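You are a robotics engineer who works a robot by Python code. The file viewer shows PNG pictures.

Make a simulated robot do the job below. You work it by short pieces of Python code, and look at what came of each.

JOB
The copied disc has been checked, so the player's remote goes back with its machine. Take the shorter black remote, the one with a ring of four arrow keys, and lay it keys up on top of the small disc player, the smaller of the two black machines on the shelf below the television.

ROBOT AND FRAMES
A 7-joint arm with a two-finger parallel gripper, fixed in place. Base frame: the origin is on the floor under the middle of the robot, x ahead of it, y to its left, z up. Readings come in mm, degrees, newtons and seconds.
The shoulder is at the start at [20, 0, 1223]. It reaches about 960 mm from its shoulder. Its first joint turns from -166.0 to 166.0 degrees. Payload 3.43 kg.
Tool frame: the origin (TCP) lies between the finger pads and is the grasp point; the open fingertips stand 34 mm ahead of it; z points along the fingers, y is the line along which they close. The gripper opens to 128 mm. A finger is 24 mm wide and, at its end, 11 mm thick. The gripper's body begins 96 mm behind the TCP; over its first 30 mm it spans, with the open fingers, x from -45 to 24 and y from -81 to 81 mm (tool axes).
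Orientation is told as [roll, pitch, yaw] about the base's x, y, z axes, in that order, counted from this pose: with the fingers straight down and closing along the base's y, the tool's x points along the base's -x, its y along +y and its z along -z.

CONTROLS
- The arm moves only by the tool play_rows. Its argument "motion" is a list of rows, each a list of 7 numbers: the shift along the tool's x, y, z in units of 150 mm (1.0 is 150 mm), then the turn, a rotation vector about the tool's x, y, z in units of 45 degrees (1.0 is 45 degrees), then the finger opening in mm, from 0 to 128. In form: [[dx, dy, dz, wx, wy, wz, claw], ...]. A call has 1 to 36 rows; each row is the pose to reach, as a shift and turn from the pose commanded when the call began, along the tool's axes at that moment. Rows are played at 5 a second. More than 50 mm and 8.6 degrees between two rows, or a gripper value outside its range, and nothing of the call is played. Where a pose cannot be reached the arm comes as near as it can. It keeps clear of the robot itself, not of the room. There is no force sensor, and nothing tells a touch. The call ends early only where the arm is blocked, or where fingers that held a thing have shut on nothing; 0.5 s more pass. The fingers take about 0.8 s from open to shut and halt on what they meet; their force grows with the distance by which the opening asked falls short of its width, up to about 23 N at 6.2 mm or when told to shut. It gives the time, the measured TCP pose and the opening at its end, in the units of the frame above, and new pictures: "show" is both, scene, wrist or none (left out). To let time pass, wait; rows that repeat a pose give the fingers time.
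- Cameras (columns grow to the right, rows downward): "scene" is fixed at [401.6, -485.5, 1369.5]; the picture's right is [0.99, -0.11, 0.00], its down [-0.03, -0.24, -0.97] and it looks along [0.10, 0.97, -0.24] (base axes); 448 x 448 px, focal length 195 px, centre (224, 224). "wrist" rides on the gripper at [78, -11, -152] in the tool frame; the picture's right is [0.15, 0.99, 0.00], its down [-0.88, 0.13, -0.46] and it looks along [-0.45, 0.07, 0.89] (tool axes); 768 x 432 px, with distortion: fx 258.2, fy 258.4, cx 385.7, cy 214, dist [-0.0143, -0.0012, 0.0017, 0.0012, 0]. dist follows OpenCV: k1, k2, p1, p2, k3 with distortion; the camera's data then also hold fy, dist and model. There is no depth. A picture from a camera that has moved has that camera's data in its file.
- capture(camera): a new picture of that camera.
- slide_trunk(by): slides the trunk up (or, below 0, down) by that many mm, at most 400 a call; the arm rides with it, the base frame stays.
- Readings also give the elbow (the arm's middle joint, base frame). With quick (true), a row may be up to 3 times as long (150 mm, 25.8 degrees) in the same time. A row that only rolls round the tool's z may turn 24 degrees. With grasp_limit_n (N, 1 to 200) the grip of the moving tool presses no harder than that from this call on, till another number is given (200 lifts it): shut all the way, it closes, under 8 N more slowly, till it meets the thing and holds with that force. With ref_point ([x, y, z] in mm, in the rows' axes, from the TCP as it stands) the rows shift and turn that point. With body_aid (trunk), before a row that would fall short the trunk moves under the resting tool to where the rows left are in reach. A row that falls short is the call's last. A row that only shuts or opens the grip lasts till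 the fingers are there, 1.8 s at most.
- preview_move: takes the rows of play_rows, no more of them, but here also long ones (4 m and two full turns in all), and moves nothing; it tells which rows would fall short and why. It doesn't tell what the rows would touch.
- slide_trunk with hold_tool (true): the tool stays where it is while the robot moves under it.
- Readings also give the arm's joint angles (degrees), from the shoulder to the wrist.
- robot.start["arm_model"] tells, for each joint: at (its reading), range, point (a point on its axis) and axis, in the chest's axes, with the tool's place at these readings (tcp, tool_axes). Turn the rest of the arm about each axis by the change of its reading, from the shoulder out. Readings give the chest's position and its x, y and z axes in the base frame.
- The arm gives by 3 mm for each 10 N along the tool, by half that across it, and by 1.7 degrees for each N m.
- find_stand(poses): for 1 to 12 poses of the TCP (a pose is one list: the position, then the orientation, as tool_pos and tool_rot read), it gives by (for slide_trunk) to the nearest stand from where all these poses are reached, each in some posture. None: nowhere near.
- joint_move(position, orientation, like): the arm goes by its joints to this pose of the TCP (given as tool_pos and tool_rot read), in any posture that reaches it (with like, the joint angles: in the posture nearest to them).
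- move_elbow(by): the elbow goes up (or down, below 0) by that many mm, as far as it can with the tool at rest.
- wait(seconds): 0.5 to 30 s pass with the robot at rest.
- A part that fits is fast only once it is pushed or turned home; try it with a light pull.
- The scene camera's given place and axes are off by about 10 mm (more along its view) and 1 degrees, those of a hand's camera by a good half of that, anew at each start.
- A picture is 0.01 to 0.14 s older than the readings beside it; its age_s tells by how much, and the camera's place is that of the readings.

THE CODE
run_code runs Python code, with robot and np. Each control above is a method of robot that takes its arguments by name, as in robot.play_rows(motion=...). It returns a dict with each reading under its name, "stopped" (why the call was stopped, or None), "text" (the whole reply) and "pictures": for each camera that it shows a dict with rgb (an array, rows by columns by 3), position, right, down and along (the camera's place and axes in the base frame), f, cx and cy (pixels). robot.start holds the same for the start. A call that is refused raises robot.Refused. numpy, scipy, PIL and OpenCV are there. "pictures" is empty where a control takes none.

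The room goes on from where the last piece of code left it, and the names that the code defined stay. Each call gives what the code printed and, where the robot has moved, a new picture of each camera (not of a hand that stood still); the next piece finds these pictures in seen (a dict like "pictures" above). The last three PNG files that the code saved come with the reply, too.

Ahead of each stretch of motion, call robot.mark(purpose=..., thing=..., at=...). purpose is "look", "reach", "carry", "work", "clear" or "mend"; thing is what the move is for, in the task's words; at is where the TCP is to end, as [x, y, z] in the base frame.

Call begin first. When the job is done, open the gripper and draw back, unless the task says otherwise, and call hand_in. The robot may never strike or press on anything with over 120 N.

Request:
begin()

```text
The code runs in /workdir/runs/start0.
clock: 0.0
tool_pos: [-73.7, 563.4, 1171.8]
tool_rot: [0.0, 0.0, 0.0]
opening: 128.0
joint angles: [-92.1, 33.8, 11.5, 75.9, -6.7, 71.0, 103.9]
elbow: [4.9, 229.4, 1502.7]
trunk travel left (down, up): [-286.0, 38.0]
chest position: [0.5, -0.7, 1223.1]
chest axes: [[1.0, 0.0, 0.0], [0.0, 1.0, 0.0], [0.0, 0.0, 1.0]]
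at 0 s; pictures: scene, wrist
```

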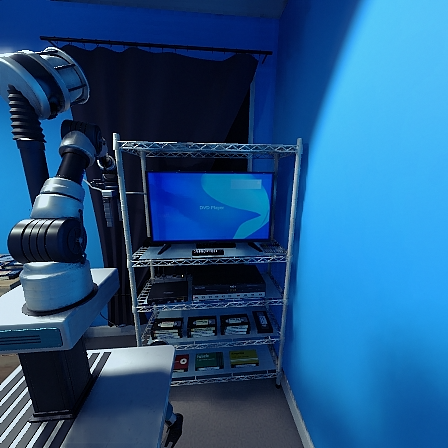

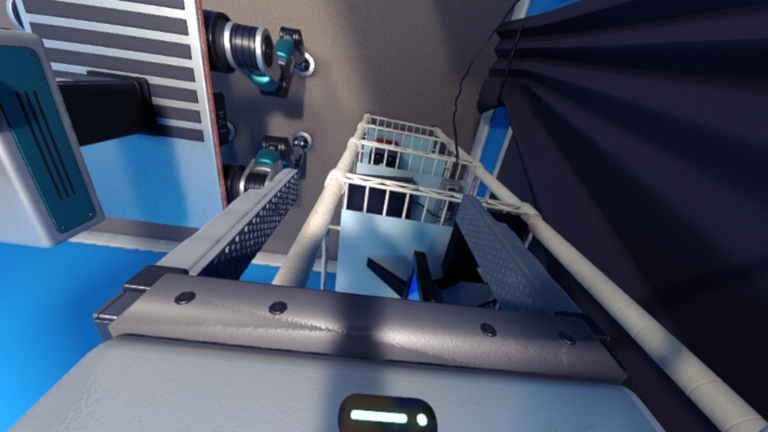

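```python
from PIL import Image
import cv2
st=robot.start
print({k:v for k,v in st.items() if k not in('pictures',)})
for c,p in st['pictures'].items():
    print(c,{k:v for k,v in p.items() if k!='rgb'})
im=st['pictures']['scene']['rgb']
Image.fromarray(im).save('s0.png')
Image.fromarray(im[220:330,120:300]).resize((1440,880),Image.BICUBIC).save('s0c.png')
Image.fromarray(im).resize((1344,1344),Image.BICUBIC).save('s0b.png')
```

```text
{'stopped': None, 'text': 'clock: 0.0\ntool_pos: [-73.7, 563.4, 1171.8]\ntool_rot: [0.0, 0.0, 0.0]\nopening: 128.0\njoint angles: [-92.1, 33.8, 11.5, 75.9, -6.7, 71.0, 103.9]\nelbow: [4.9, 229.4, 1502.7]\ntrunk travel left (down, up): [-286.0, 38.0]\nchest position: [0.5, -0.7, 1223.1]\nchest axes: [[1.0, 0.0, 0.0], [0.0, 1.0, 0.0], [0.0, 0.0, 1.0]]', 'clock': 0.0, 'tool_pos': [-73.7, 563.4, 1171.8], 'tool_rot': [0.0, 0.0, 0.0], 'opening': 128.0, 'joint angles': [-92.1, 33.8, 11.5, 75.9, -6.7, 71.0, 103.9], 'elbow': [4.9, 229.4, 1502.7], 'trunk travel left (down, up)': [-286.0, 38.0], 'chest position': [0.5, -0.7, 1223.1], 'chest axes': [[1.0, 0.0, 0.0], [0.0, 1.0, 0.0], [0.0, 0.0, 1.0]], 'arm_model': {'at': [-92.12, 33.78, 11.47, 75.92, -6.71, 70.96, 103.88], 'range': [[-164.0, 164.0], [-84.0, 118.0], [-147.0, 147.0], [2.0, 147.0], [-164.0, 164.0], [-115.0, 115.0], [-172.0, 172.0]], 'point': [[20.0, 0.0, -150.0], [20.0, 0.0, 0.0], [17.8, 60.0, 89.8], [4.4, 229.0, 279.6], [-19.8, 344.2, 276.9], [-73.8, 562.6, 199.2], [-73.8, 562.5, 129.2]], 'axis': [[0.0, 0.0, -1.0], [-0.9993, -0.0369, 0.0], [-0.0205, 0.5556, 0.8312], [-0.9733, -0.2013, 0.1105], [-0.2269, 0.9176, -0.3263], [-0.9708, -0.24, 0.0001], [-0.0001, 0.0, -1.0]], 'slides': [False, False, False, False, False, False, False], 'tcp': [-73.8, 562.5, -51.8], 'tool_axes': [[-1.0, -0.0001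, 0.0001], [-0.0001, 1.0, 0.0], [-0.0001, 0.0, -1.0]]}}
scene {'position': array([ 401.6, -485.5, 1369.5]), 'right': array([ 0.9945, -0.1051,  0.    ]), 'down': array([-0.0252, -0.2385, -0.9708]), 'along': array([ 0.102 ,  0.9654, -0.2398]), 'f': 195.4, 'cx': 224.0, 'cy': 224.0, 'age_s': 0.131}
wrist {'position': array([-151.1,  552. , 1323.8]), 'right': array([-0.1465,  0.9892,  0.0014]), 'down': array([0.8804, 0.1298, 0.4561]), 'along': array([ 0.451 ,  0.068 , -0.8899]), 'f': 258.2, 'cx': 385.7, 'cy': 214.0, 'fy': 258.4, 'dist': array([-0.0143, -0.0012,  0.0017,  0.0012,  0.    ]), 'model': 'radial', 'age_s': 0.116}
at 0 s; pictures: s0.png, s0c.png, s0b.png
```

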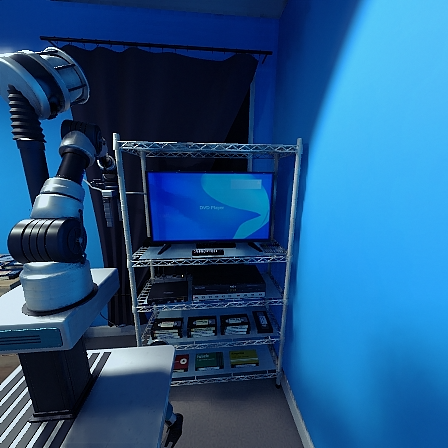

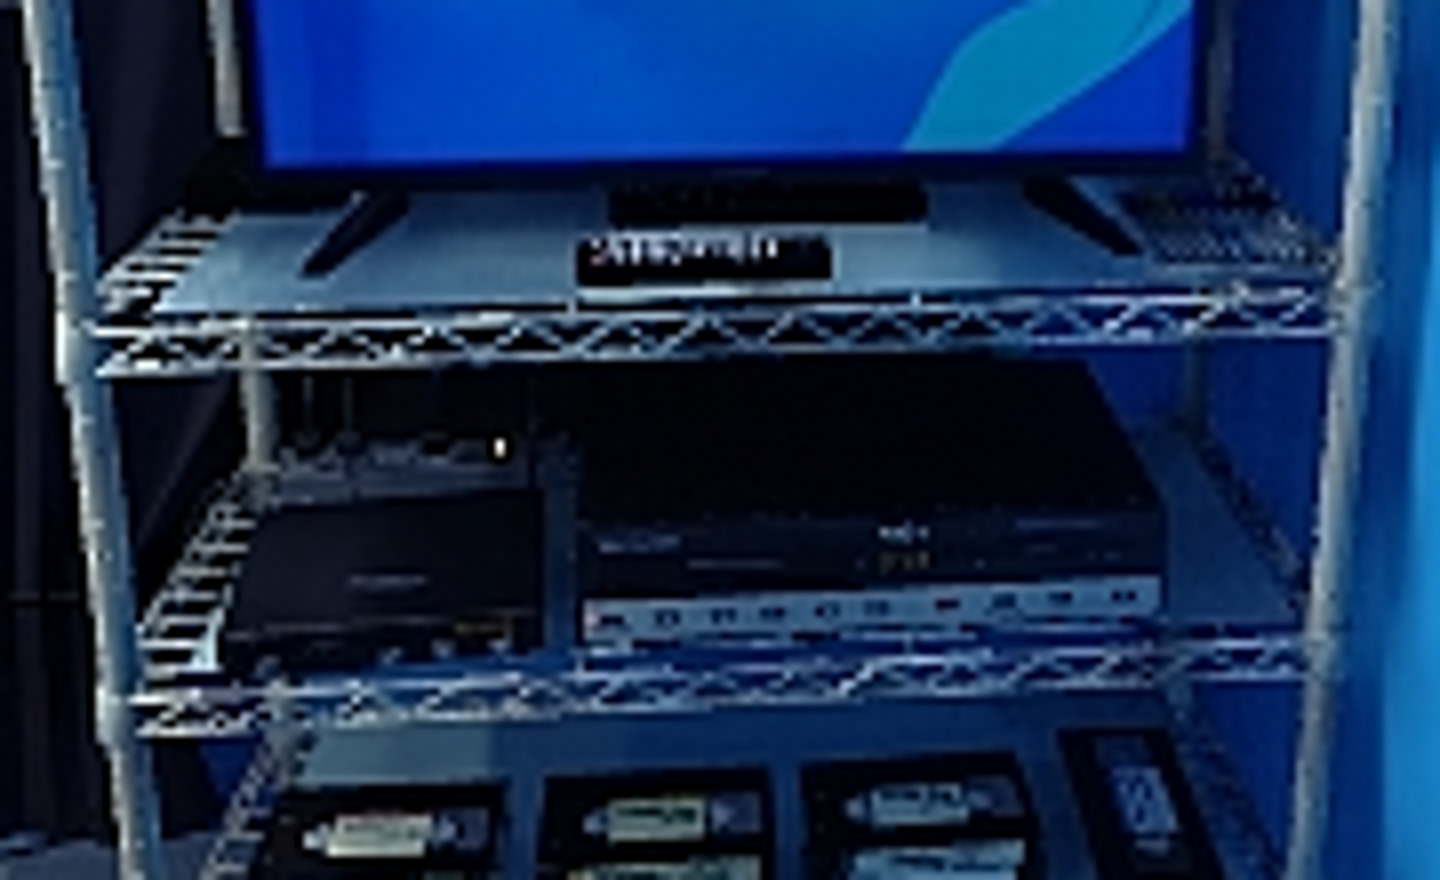

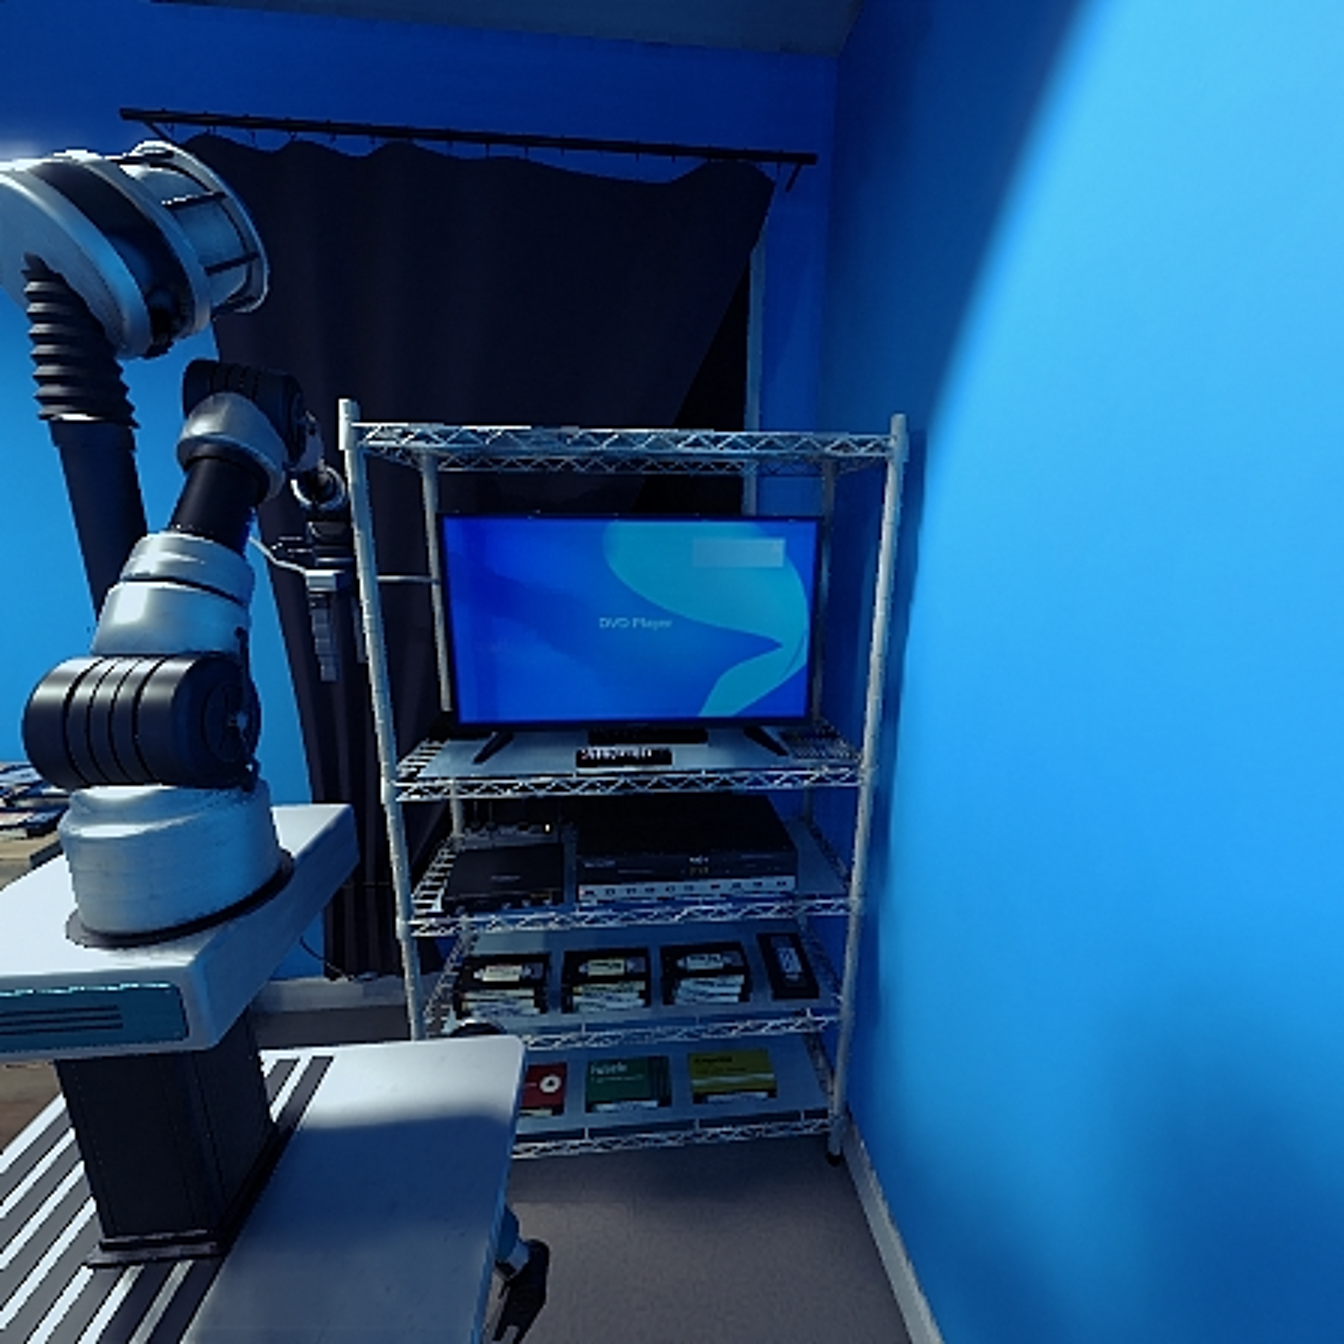

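```python
def grab(cam,n=6):
    ps=[robot.capture(camera=cam)['pictures'][cam] for _ in range(n)]
    p=dict(ps[-1]); p['rgb']=np.mean([q['rgb'].astype(float) for q in ps],0)
    return p
S0=grab('scene',8); W0=grab('wrist',3)
def show(p,name,box=None,sc=1,gam=1.0,grid=None):
    im=np.asarray(p['rgb'] if isinstance(p,dict) else p).astype(float)
    if box is None: box=(0,0,im.shape[1],im.shape[0])
    x0,y0,x1,y1=box
    im=im[y0:y1,x0:x1]
    im=(255*(im/255)**gam).clip(0,255).astype(np.uint8)
    im=cv2.resize(im,None,fx=sc,fy=sc,interpolation=cv2.INTER_CUBIC)
    if grid:
        for x in range((x0//grid+1)*grid,x1,grid):
            X=int((x-x0+.5)*sc); cv2.line(im,(X,0),(X,10),(255,255,0),1); cv2.putText(im,str(x),(X-12,22),0,0.4,(255,255,0),1)
        for y in range((y0//grid+1)*grid,y1,grid):
            Y=int((y-y0+.5)*sc); cv2.line(im,(0,Y),(10,Y),(255,255,0),1); cv2.putText(im,str(y),(12,Y+4),0,0.4,(255,255,0),1)
    Image.fromarray(im).save(name)
show(S0,'a.png',(120,225,300,325),8,0.55,10)
show(W0,'b.png',(260,90,600,330),4,0.7,20)
def ray(p,u,v):
    if 'dist' in p:
        K=np.array([[p['f'],0,p['cx']],[0,p['fy'],p['cy']],[0,0,1]])
        x,y=cv2.undistortPoints(np.array([[[u,v]]],float),K,np.array(p['dist']))[0,0]
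    else: x,y=(u-p['cx'])/p['f'],(v-p['cy'])/p['f']
    d=x*np.array(p['right'])+y*np.array(p['down'])+np.array(p['along'])
    return np.array(p['position'],float),d/np.linalg.norm(d)
def hit(p,u,v,ax,val):
    o,d=ray(p,u,v); return o+d*(val-o[ax])/d[ax]
def tri(*obs):
    A=np.zeros((3,3));b=np.zeros(3);rs=[]
    for p,u,v in obs:
        o,d=ray(p,u,v);M=np.eye(3)-np.outer(d,d);A+=M;b+=M@o;rs.append((o,M))
    X=np.linalg.solve(A,b)
    return X.round(1),[round(float(np.linalg.norm(M@(X-o))),1) for o,M in rs]
def proj(p,X):
    X=np.atleast_2d(X)-np.array(p['position'])
    c=np.stack([X@p['right'],X@p['down'],X@p['along']],1)
    if 'dist' in p:
        K=np.array([[p['f'],0,p['cx']],[0,p['fy'],p['cy']],[0,0,1]])
        return cv2.projectPoints(c,np.zeros(3),np.zeros(3),K,np.array(p['dist']))[0][:,0]
    return c[:,:2]/c[:,2:]*p['f']+[p['cx'],p['cy']]
print(hit(S0,278,388,2,0))
print(tri((S0,129.5,263),(W0,337,179)))
print(tri((S0,134.5,310),(W0,354,144)))
```

```text
[8.63493958e+02 4.70505453e+02 2.27373675e-13]
(array([  5. , 497.7, 926.4]), [6.6, 6.6])
(array([  4.9, 494.2, 648.6]), [3.3, 3.3])
at 0 s; pictures: a.png, b.png
```

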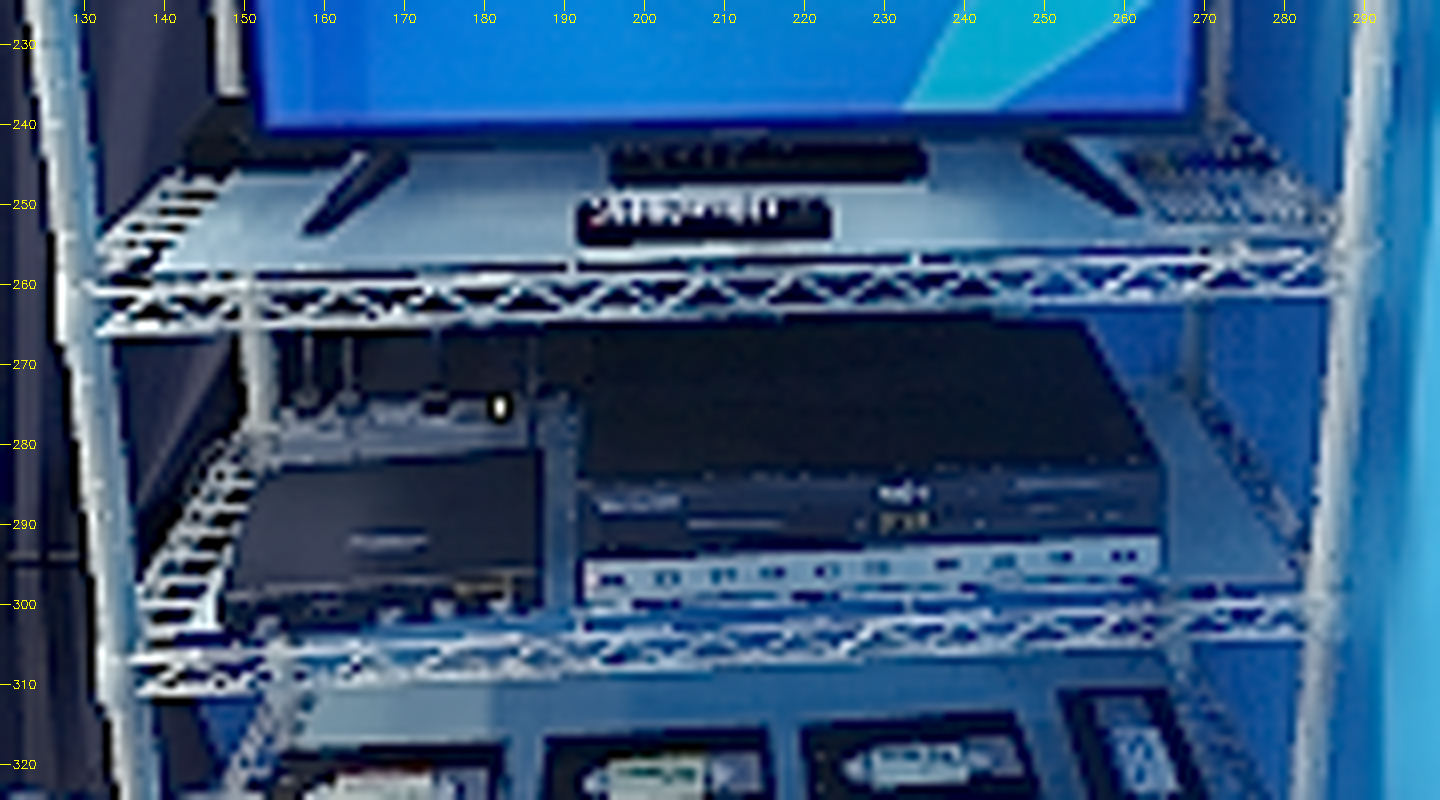

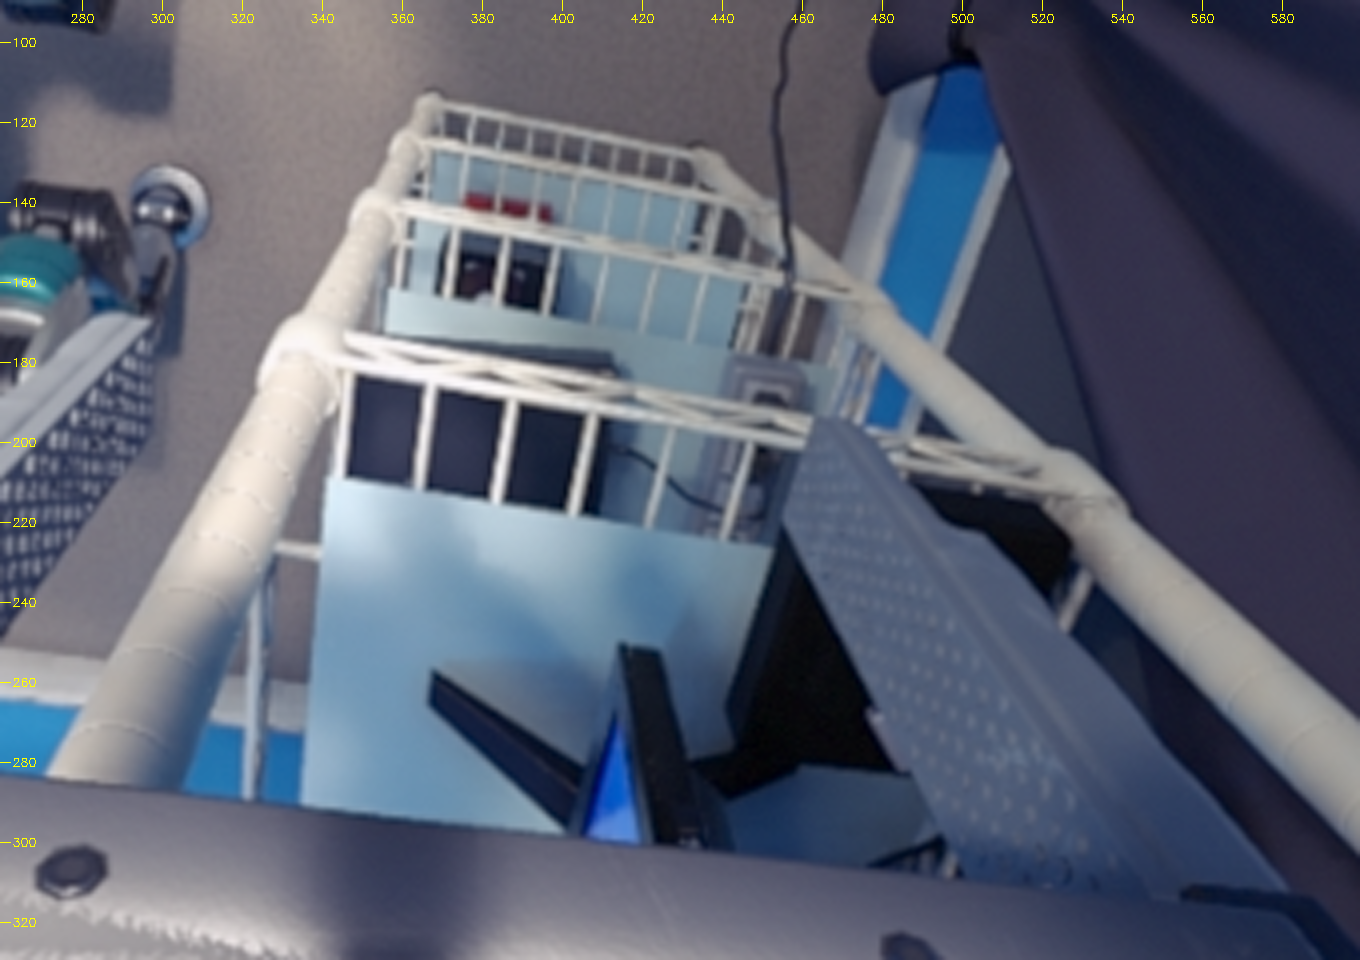

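```python
np.set_printoptions(precision=1,suppress=True)
for nm,uv in dict(ltop=(116,134),l_topshelf=(117,143),l_tv_top=(129,260.5),l_tv_bot=(129.5,266),l_pl_top=(134.5,307),l_pl_bot=(135,311),r_tv_top=(288.5,255.5),r_tv_bot=(288,260.5),r_pl_top=(284.5,299.5),rtop=(300,138),rfoot=(278,388)).items():
    print(nm,hit(S0,*uv,1,496))
for z in (940,):
  for nm,uv in dict(rem_l=(191.8,255),rem_r=(223.3,254.3),rem2l=(195.8,247.3),rem2r=(235,246.8),footl=(158.5,253.7),footr=(260.5,251),matl=(138.5,258.5)).items():
    print(nm,hit(S0,*uv,2,z))
print('foot',tri((S0,158.5,253.5),(W0,367,262)))
print('mat',tri((S0,138.5,258.5),(W0,341.5,209)))
print('tv bl',tri((S0,150.5,242.5),(W0,415,251)))
print('backpost', hit(W0,529,211,2,926), hit(W0,335,179,2,926))
print('player back-left',tri((S0,152.5,283),(W0,412,182)))
for nm,uv in dict(fl=(146.5,299),fr=(186.5,296),br=(186.5,280.7),bl=(152.5,283)).items():
    print(nm,hit(S0,*uv,2,700))
print(robot.start['arm_model'])
```

```text
ltop [  24.   496.  1549.1]
l_topshelf [  23.5  496.  1511.8]
l_tv_top [ 11.6 496.  944.2]
l_tv_bot [ 10.6 496.  913.3]
l_pl_top [  9.7 496.  667.8]
l_pl_bot [  9.7 496.  642.3]
r_tv_top [870.4 496.  933.6]
r_tv_bot [870.  496.  903.2]
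r_pl_top [868.8 496.  651.6]
rtop [ 878.2  496.  1548.2]
rfoot [875.8 496.  -36.5]
rem_l [329.7 545.  940. ]
rem_r [505.6 536.5 940. ]
rem2l [347.8 664.6 940. ]
rem2r [590.2 647.8 940. ]
footl [140.8 583.8 940. ]
footr [728.1 562.9 940. ]
matl [ 49.  526.9 940. ]
foot (array([143.9, 562.6, 947.7]), [2.7, 2.7])
mat (array([ 48.9, 510.4, 943.7]), [5.9, 5.9])
tv bl (array([ 83.8, 636.1, 986.9]), [5.4, 5.4])
backpost [  8.4 826.3 926. ] [ -0.6 491.7 926. ]
player back-left (array([ 65.8, 653.7, 714. ]), [6.6, 6.6])
fl [ 71.3 515.4 700. ]
fr [291.6 520.3 700. ]
br [278.1 690.9 700. ]
bl [ 63.  685.1 700. ]
{'at': [-92.12, 33.78, 11.47, 75.92, -6.71, 70.96, 103.88], 'range': [[-164.0, 164.0], [-84.0, 118.0], [-147.0, 147.0], [2.0, 147.0], [-164.0, 164.0], [-115.0, 115.0], [-172.0, 172.0]], 'point': [[20.0, 0.0, -150.0], [20.0, 0.0, 0.0], [17.8, 60.0, 89.8], [4.4, 229.0, 279.6], [-19.8, 344.2, 276.9], [-73.8, 562.6, 199.2], [-73.8, 562.5, 129.2]], 'axis': [[0.0, 0.0, -1.0], [-0.9993, -0.0369, 0.0], [-0.0205, 0.5556, 0.8312], [-0.9733, -0.2013, 0.1105], [-0.2269, 0.9176, -0.3263], [-0.9708, -0.24, 0.0001], [-0.0001, 0.0, -1.0]], 'slides': [False, False, False, False, False, False, False], 'tcp': [-73.8, 562.5, -51.8], 'tool_axes': [[-1.0, -0.0001, 0.0001], [-0.0001, 1.0, 0.0], [-0.0001, 0.0, -1.0]]}
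at 0 s; pictures: none, as the robot has not moved
```

```python
from scipy.spatial.transform import Rotation as Rot
R0=np.diag([-1.,1,-1])
def Rof(rpy): return Rot.from_euler('xyz',rpy,degrees=True).as_matrix()@R0
def rpyof(R): return Rot.from_matrix(R@R0.T).as_euler('xyz',degrees=True)
show(S0,'a.png',(60,115,150,240),9,0.6,10)
P0=np.array(st['tool_pos'])
for t in [(0,0,0),(0,-70,34),(78,-11,-152),(0,0,-181),(0,0,-251),(24,-81,-96),(-45,-81,-96),(-45,81,-96)]:
    print(t,proj(S0,P0+R0@np.array(t)))
for uv in [(110,330),(165,275),(625,378),(597,338),(100,345),(10,430),(660,430),(95,318),(612,338)]:
    X=hit(W0,*uv,0,P0[0]-24); print(uv,R0.T@(X-P0))
for uv,y in [((298,169),-64),((465,195),64),((455,220),64),((298,197),-64),((502,308),64),((530,305),64)]:
    X=hit(W0,*uv,1,P0[1]+y); print(uv,R0.T@(X-P0))
show(W0,'b.png',None,2,0.7,50)
```

```text
(0, 0, 0) [[111.4 215.1]]
(0, -70, 34) [[105.9 224.7]]
(78, -11, -152) [[ 89.3 185.3]]
(0, 0, -181) [[106.3 179.2]]
(0, 0, -251) [[104.3 164.5]]
(24, -81, -96) [[ 95.2 198.3]]
(-45, -81, -96) [[110.9 198.1]]
(-45, 81, -96) [[124.3 194.8]]
(110, 330) [  24.   -61.7 -116. ]
(165, 275) [ 24.  -62.9 -98.9]
(625, 378) [  24.    54.3 -115.8]
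(597, 338) [  24.    55.6 -104.8]
(100, 345) [  24.   -60.7 -119.4]
(10, 430) [  24.  -61. -134.]
(660, 430) [  24.    52.8 -126.5]
(95, 318) [  24.   -67.1 -113.7]
(612, 338) [  24.    60.6 -104.3]
(298, 169) [ 14.9 -64.   22.7]
(465, 195) [ 6.4 64.  40.1]
(455, 220) [-19.4  64.   45. ]
(298, 197) [ -6.5 -64.   22.4]
(502, 308) [-17.3  64.  -54.9]
(530, 305) [  0.7  64.  -69.8]
at 0 s; pictures: a.png, b.png
```

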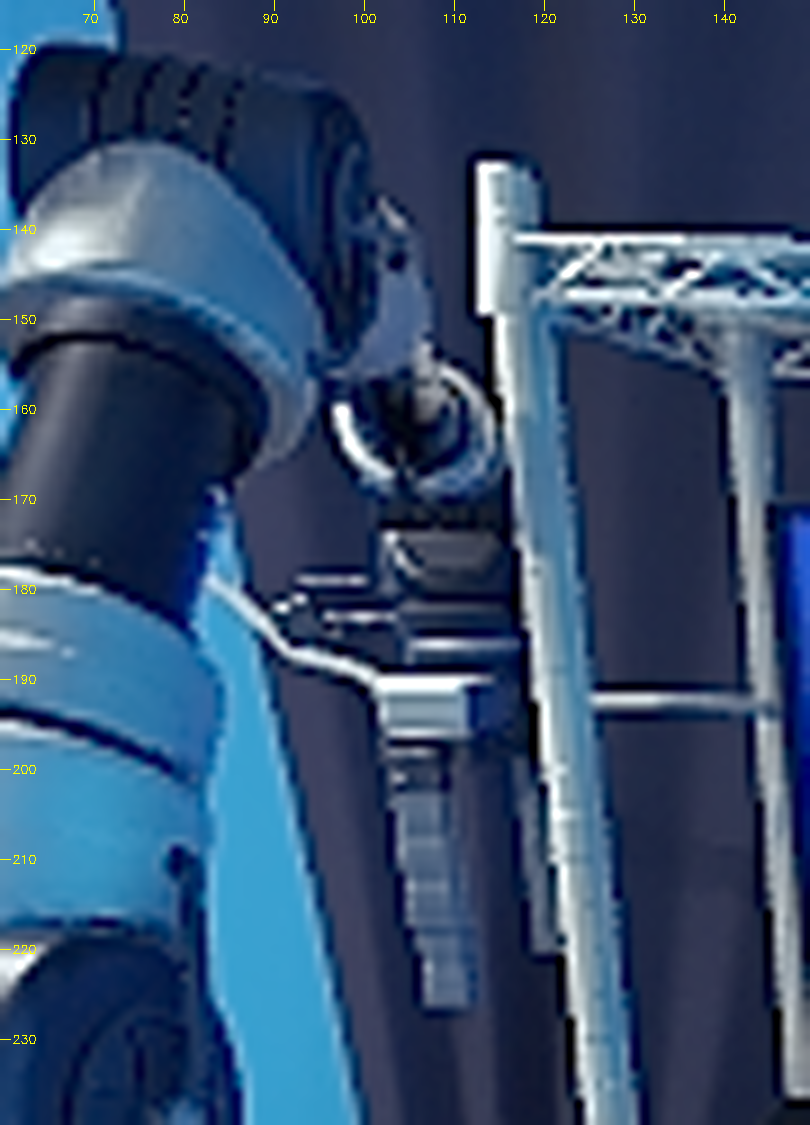

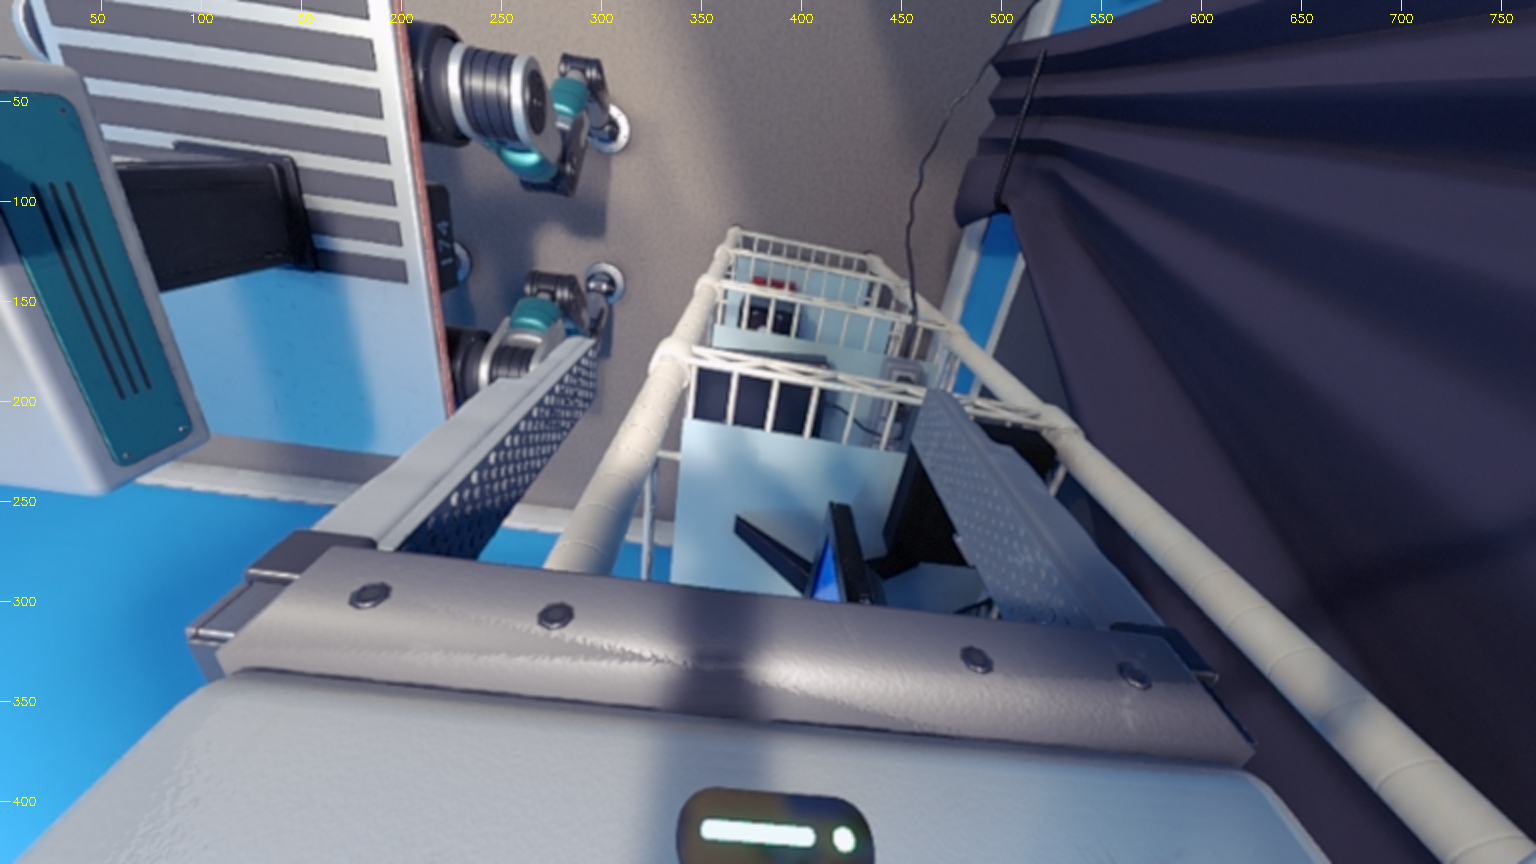

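```python
from scipy.interpolate import CubicSpline, PchipInterpolator
cmd={'p':P0.copy(),'R':Rof(st['tool_rot']),'g':128.0}
def Rty(tilt,yaw,roll=0):  # fingers lean toward heading yaw by tilt from straight down
    return Rof([roll,-tilt,yaw])
def plan(wps,step=40,rstep=6.5,nmin=3,start=None):
    s=start or cmd
    P=np.array([s['p']]+[w[0] for w in wps],float)
    E=np.array([rpyof(s['R'])]+[rpyof(w[1]) for w in wps]); G=np.array([s['g']]+[w[2] for w in wps],float)
    d=np.maximum(np.linalg.norm(np.diff(P,axis=0),axis=1)/step,np.linalg.norm(np.diff(E,axis=0),axis=1)/rstep)
    t=np.r_[0,np.cumsum(d)]
    fp=CubicSpline(t,P,bc_type='natural'); fe=PchipInterpolator(t,E); fg=PchipInterpolator(t,G)
    n=max(nmin,int(np.ceil(t[-1]))+2)
    v=np.minimum(1,np.minimum((np.arange(n)+.7)/2.2,(n-np.arange(n)-.4)/2.6)); u=np.cumsum(v)/v.sum()*t[-1]
    return [(fp(x),Rof(fe(x)),float(np.clip(fg(x),0,128))) for x in u]
def rows(ps):
    out=[]
    for p,R,g in ps:
        out.append([float(a) for a in list(cmd['R'].T@(p-cmd['p'])/150)+list(Rot.from_matrix(cmd['R'].T@R).as_rotvec(degrees=True)/45)+[g]])
    return out
def go(ps,**k):
    r=robot.play_rows(motion=rows(ps),**k)
    cmd.update(p=np.array(ps[-1][0]),R=ps[-1][1],g=ps[-1][2])
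    print(r['text']); return r
ps=plan([((-85,470,1168),Rty(5,0),112),((-45,370,1160),Rty(11,0),96),((90,335,1145),Rty(18,0),84),((220,365,1125),Rty(25,0),84),((330,440,1095),Rty(32,0),84)])
hp=[(0,y,34) for y in(-75,75)]+[(x,y,z) for x in(-45,24) for y in(-81,81) for z in(-96,-126)]+[(120,y,-175) for y in(-60,40)]
for p,R,g in ps:
    pts=p+np.array(hp)@R.T; w=p+R@[0,0,-251]
    print(p,rpyof(R),round(g),'post clr',round(np.linalg.norm(pts[:,:2]-[3,494],axis=1).min()-14),round(np.linalg.norm(w[:2]-[3,494])-14-50))
print(robot.preview_move(motion=rows(ps))['text'])
```

```text
[ -76.2  551.4 1171.4] [ 0.  -0.6  0. ] 126 post clr 28 36
[ -81.7  522.3 1170.3] [ 0.  -2.2  0. ] 121 post clr 54 35
[ -85.3  483.9 1168.7] [ 0.  -4.3  0. ] 114 post clr 73 43
[ -81.9  444.3 1166.5] [ 0.  -6.4  0. ] 108 post clr 46 59
[ -69.9  406.2 1163.8] [ 0.  -8.6  0. ] 102 post clr 29 77
[ -49.1  374.2 1160.5] [  0.  -10.7   0. ] 97 post clr 33 91
[ -19.4  352.2 1156.9] [  0.  -12.7   0. ] 92 post clr 47 98
[  17.1  339.8 1153. ] [  0.  -14.6   0. ] 88 post clr 64 98
[  57.3  335.  1148.7] [  0.  -16.5   0. ] 85 post clr 64 96
[  98.1  335.4 1144.1] [  0.  -18.4   0. ] 84 post clr 70 95
[ 137.3  339.8 1139.1] [  0.  -20.4   0. ] 84 post clr 86 97
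[ 174.5  348.  1133.5] [  0.  -22.4   0. ] 84 post clr 92 101
[ 209.7  360.4 1127.1] [  0.  -24.4   0. ] 84 post clr 83 105
[ 242.9  377.1 1119.8] [  0.  -26.4   0. ] 84 post clr 80 110
[ 274.4  397.4 1111.5] [  0.  -28.4   0. ] 84 post clr 86 116
[ 304.7  420.  1102.7] [  0.  -30.3   0. ] 84 post clr 101 126
[ 323.1  434.5 1097.1] [  0.  -31.5   0. ] 84 post clr 114 134
[ 330.  440. 1095.] [  0. -32.   0.] 84 post clr 119 137
every row is in reach
at 0 s; pictures: scene, wrist
```

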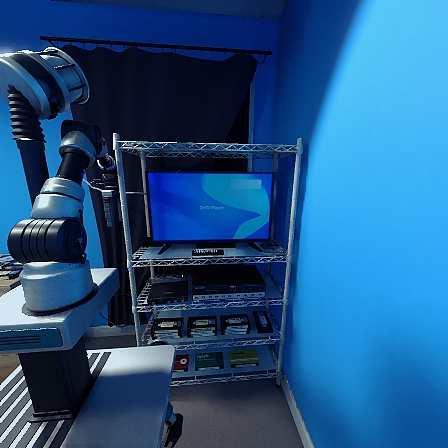

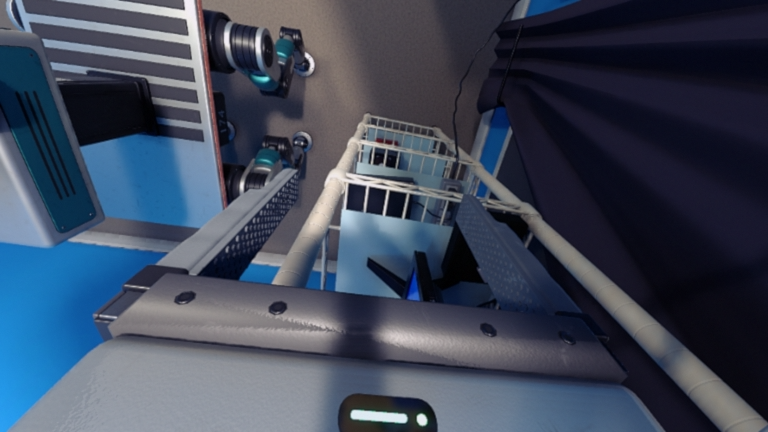

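```python
ps=plan([((-93,470,1168),Rty(5,0),108),((-55,362,1160),Rty(11,0),90),((90,328,1145),Rty(18,0),84),((220,368,1122),Rty(25,0),84),((335,460,1085),Rty(32,0),84)])
print(robot.preview_move(motion=rows(ps))['text'])
robot.mark(purpose="reach",thing="the shorter black remote",at=[335,460,1085])
r=go(ps)
S1=grab('scene',6);W1=grab('wrist',4)
show(W1,'b.png',None,2,0.7,50)
```

```text
every row is in reach
clock: 6.0
tool_pos: [334.3, 458.6, 1085.3]
tool_rot: [-0.3, -32.0, -0.2]
opening: 84.8
joint angles: [-31.4, 41.6, 50.5, 102.7, -74.1, 65.1, 116.9]
elbow: [222.3, 157.0, 1478.1]
joints allow a turn about the tool's z of: [60.0, -290.0]
trunk travel left (down, up): [-286.0, 38.0]
chest position: [0.5, -0.8, 1223.0]
chest axes: [[1.0, 0.0, 0.0], [0.0, 1.0, 0.0001], [0.0, -0.0001, 1.0]]
at 6 s; pictures: scene, wrist, b.png
```

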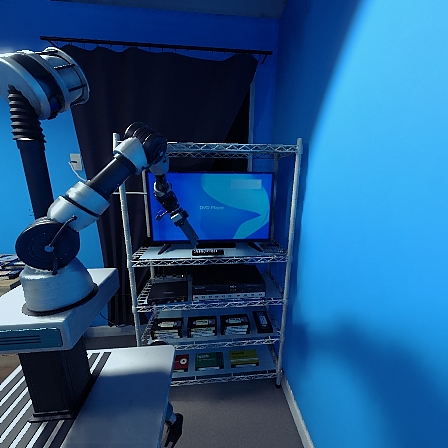

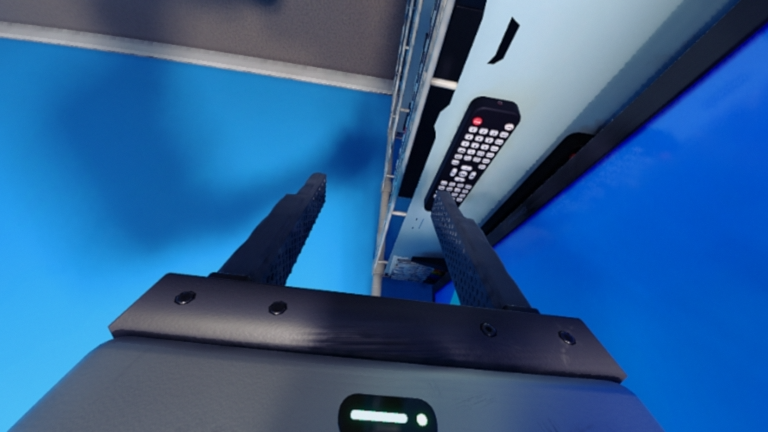

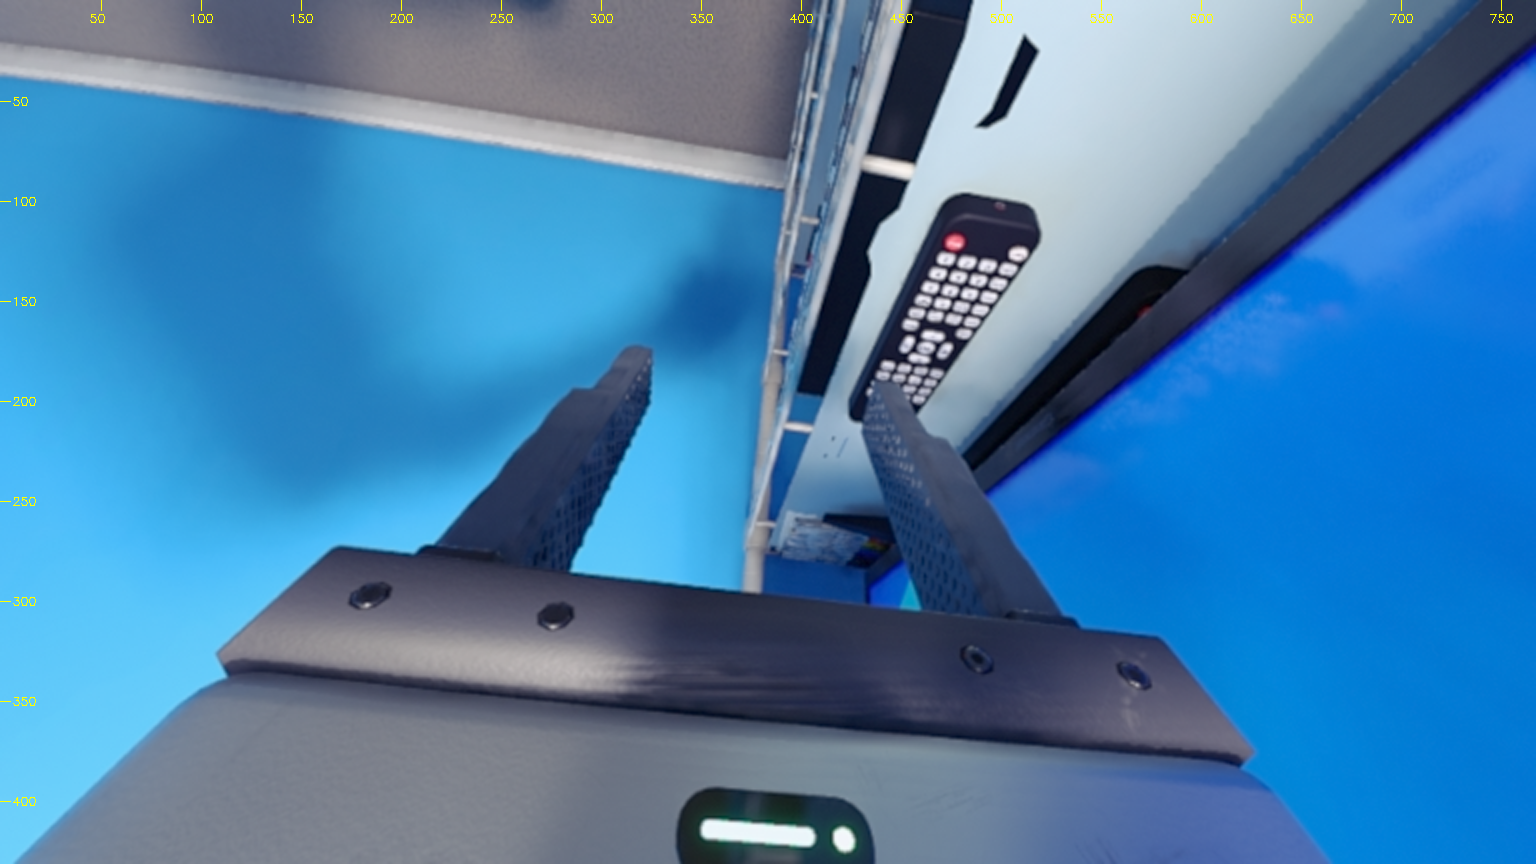

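```python
show(W1,'a.png',(400,70,560,230),7,0.6,10)
show(S1,'b.png',(120,130,240,270),8,0.6,10)
print({k:v for k,v in W1.items() if k!='rgb'})
print('red',tri((S0,194.6,251.8),(W1,476.7,120.3)))
print('wire1',tri((S0,191,258.3),(W1,445,82)))
print('wire2',tri((S0,233.8,257),(W1,399,213)))
for z in (955,960,965):
  print(z,[hit(W1,*uv,2,z)[:2] for uv in [(476.7,120.3),(508,126),(462,173),(435,195),(459,198.5)]])
print([hit(W1,*uv,2,942) for uv in [(484,10),(457,85),(412,196),(390,256),(425,207),(470,100),(565,137),(478,229),(412,257)]])
def ortho(p,z,x0,x1,y0,y1,s=3,gam=.6,name='o.png',step=20):
    xs=np.arange(x0,x1,1/s);ys=np.arange(y1,y0,-1/s)
    X,Y=np.meshgrid(xs,ys);uv=proj(p,np.c_[X.ravel(),Y.ravel(),np.full(X.size,z)]).astype(np.float32).reshape(*X.shape,2)
    im=cv2.remap(np.asarray(p['rgb']).astype(np.float32),uv[...,0],uv[...,1],cv2.INTER_CUBIC)
    im=(255*(im.clip(0,255)/255)**gam).astype(np.uint8)
    for x in range((x0//step+1)*step,x1,step):
        cv2.putText(im,str(x),(int((x-x0)*s)-12,12),0,0.4,(255,255,0),1)
        for y in range((y0//step+1)*step,y1,step): cv2.circle(im,(int((x-x0)*s),int((y1-y)*s)),1,(0,255,0),-1)
    for y in range((y0//step+1)*step,y1,step): cv2.putText(im,str(y),(0,int((y1-y)*s)+4),0,0.4,(255,255,0),1)
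    Image.fromarray(im).save(name)
ortho(W1,960,280,560,470,680,4)
```

```text
{'position': array([ 187.5,  446.2, 1173.9]), 'right': array([-0.1,  1. , -0.1]), 'down': array([0.5, 0.1, 0.9]), 'along': array([ 0.9,  0.1, -0.5]), 'f': 258.2, 'cx': 385.7, 'cy': 214.0, 'fy': 258.4, 'dist': array([-0., -0.,  0.,  0.,  0.]), 'model': 'radial', 'age_s': 0.126}
red (array([345.5, 537.9, 960.4]), [1.1, 1.1])
wire1 (array([326.4, 501.1, 938.4]), [1.7, 1.7])
wire2 (array([559.9, 495.1, 941.1]), [2.1, 2.1])
955 [array([348.1, 539.6]), array([348.9, 572.6]), array([426.9, 554.5]), array([480.1, 535.1]), array([480.6, 570.6])]
960 [array([344.5, 537.5]), array([345.2, 569.7]), array([421.4, 552. ]), array([473.4, 533.1]), array([473.9, 567.7])]
965 [array([340.8, 535.4]), array([341.5, 566.8]), array([415.9, 549.6]), array([466.7, 531.1]), array([467.2, 564.9])]
[array([263.3, 510.2, 942. ]), array([323.4, 511.4, 942. ]), array([508. , 507.2, 942. ]), array([759.1, 506.8, 942. ]), array([533.3, 534.1, 942. ]), array([336.2, 529.1, 942. ]), array([360.6, 646.4, 942. ]), array([581.4, 644.4, 942. ]), array([749. , 557.7, 942. ])]
at 6 s; pictures: a.png, b.png, o.png
```

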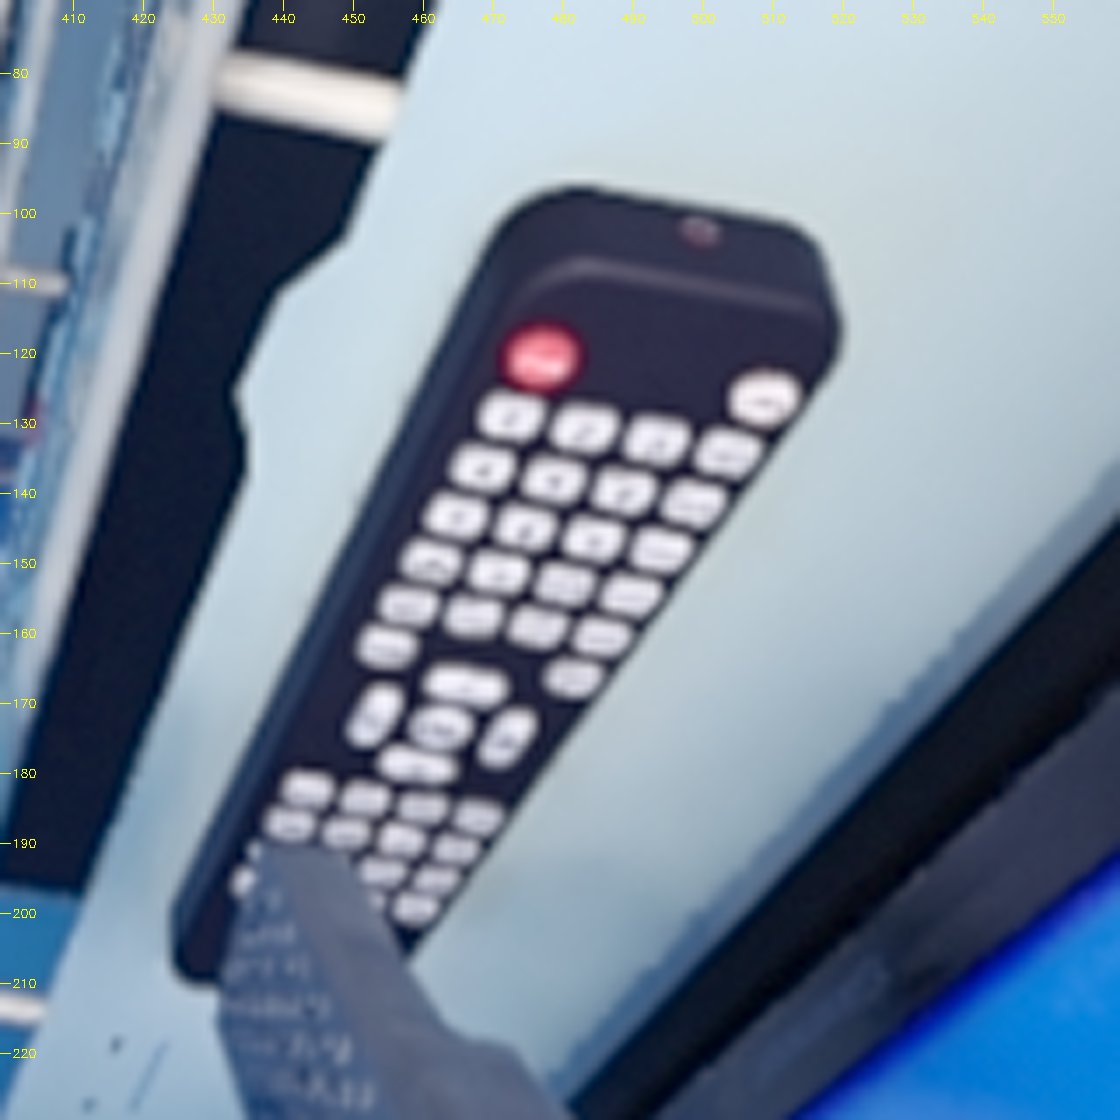

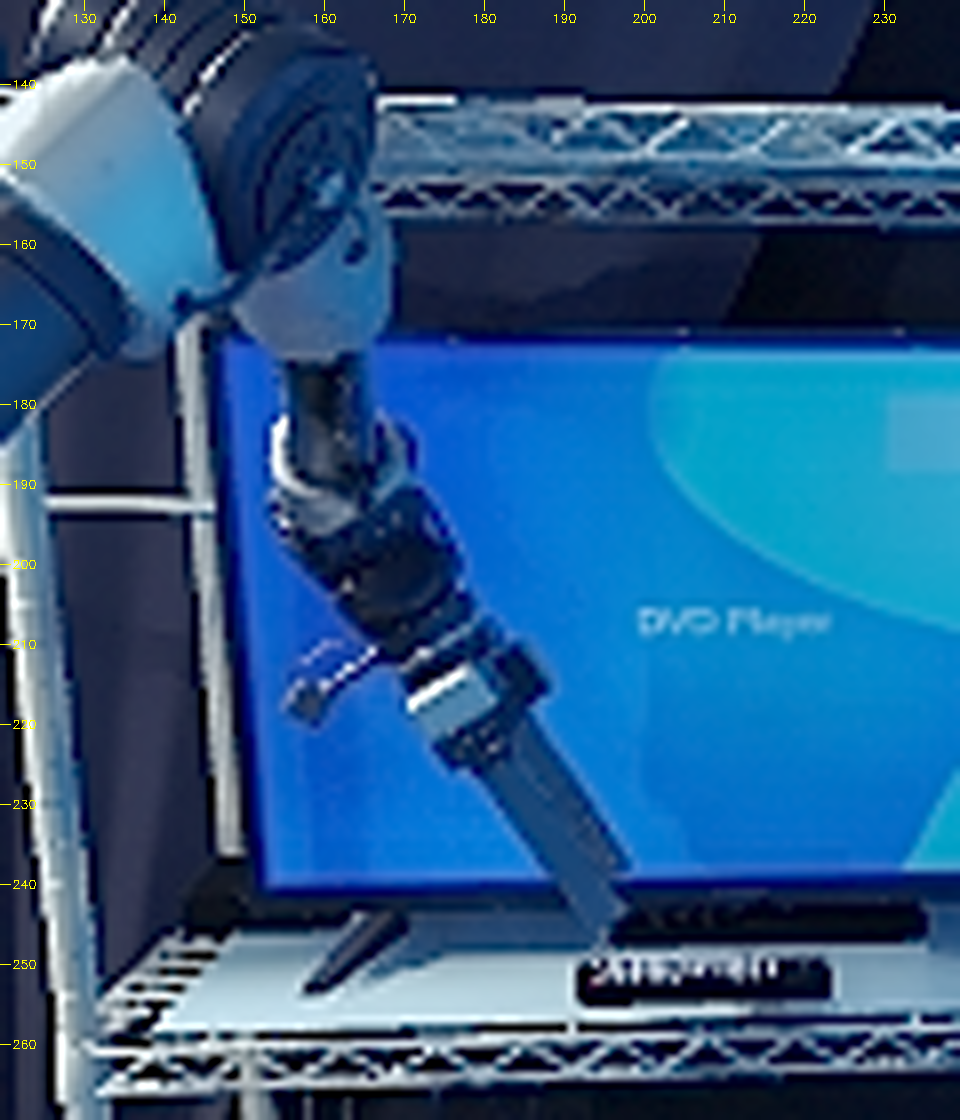

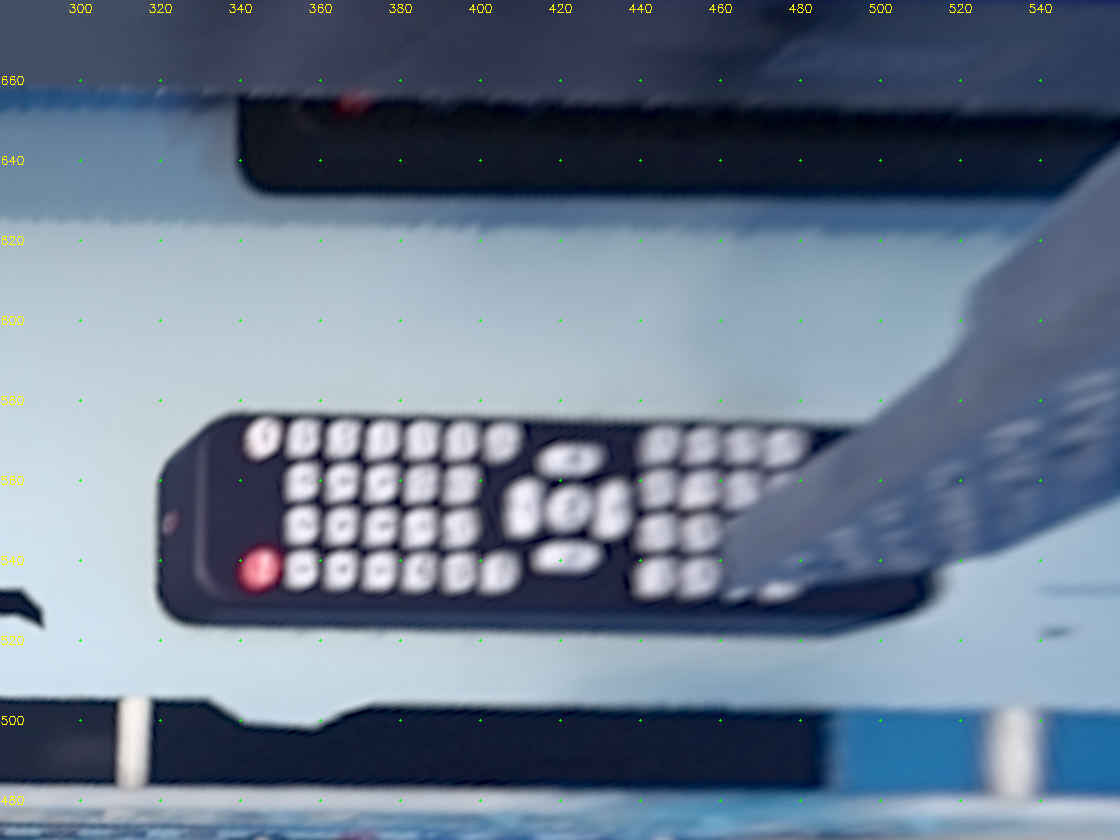

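```python
ortho(W0,705,-20,300,470,850,2.5,0.5)
show(W0,'a.png',(280,150,490,235),7,0.6,10)
show(W1,'b.png',(280,150,490,235),7,0.5,10)
for z in (975,985,995): print(z,[hit(W1,*uv,2,z) for uv in [(737,0),(594,135),(485,235)]])
for y in (620,640): print(y,[hit(S0,*uv,1,y) for uv in [(180,242.7),(245,241.3),(180,240.3)]])
for z in (995,1005): print(z,[hit(W1,*uv,2,z) for uv in [(767,24),(600,162),(495,246)]])
```

```text
975 [array([222.3, 643.1, 975. ]), array([328.7, 641.1, 975. ]), array([541.4, 635. , 975. ])]
985 [array([220.6, 633.2, 985. ]), array([321.6, 631.3, 985. ]), array([523.6, 625.5, 985. ])]
995 [array([218.8, 623.3, 995. ]), array([314.5, 621.5, 995. ]), array([505.8, 616. , 995. ])]
620 [array([259.3, 620. , 988.8]), array([646.5, 620. , 983.5]), array([ 260.1,  620. , 1003.6])]
640 [array([256.8, 640. , 982. ]), array([650.9, 640. , 976.5]), array([257.5, 640. , 997. ])]
995 [array([224.9, 651.9, 995. ]), array([341.4, 650.6, 995. ]), array([536.4, 646.4, 995. ])]
1005 [array([ 222.8,  640.4, 1005. ]), array([ 332.8,  639.2, 1005. ]), array([ 516.9,  635.2, 1005. ])]
at 6 s; pictures: o.png, a.png, b.png
```

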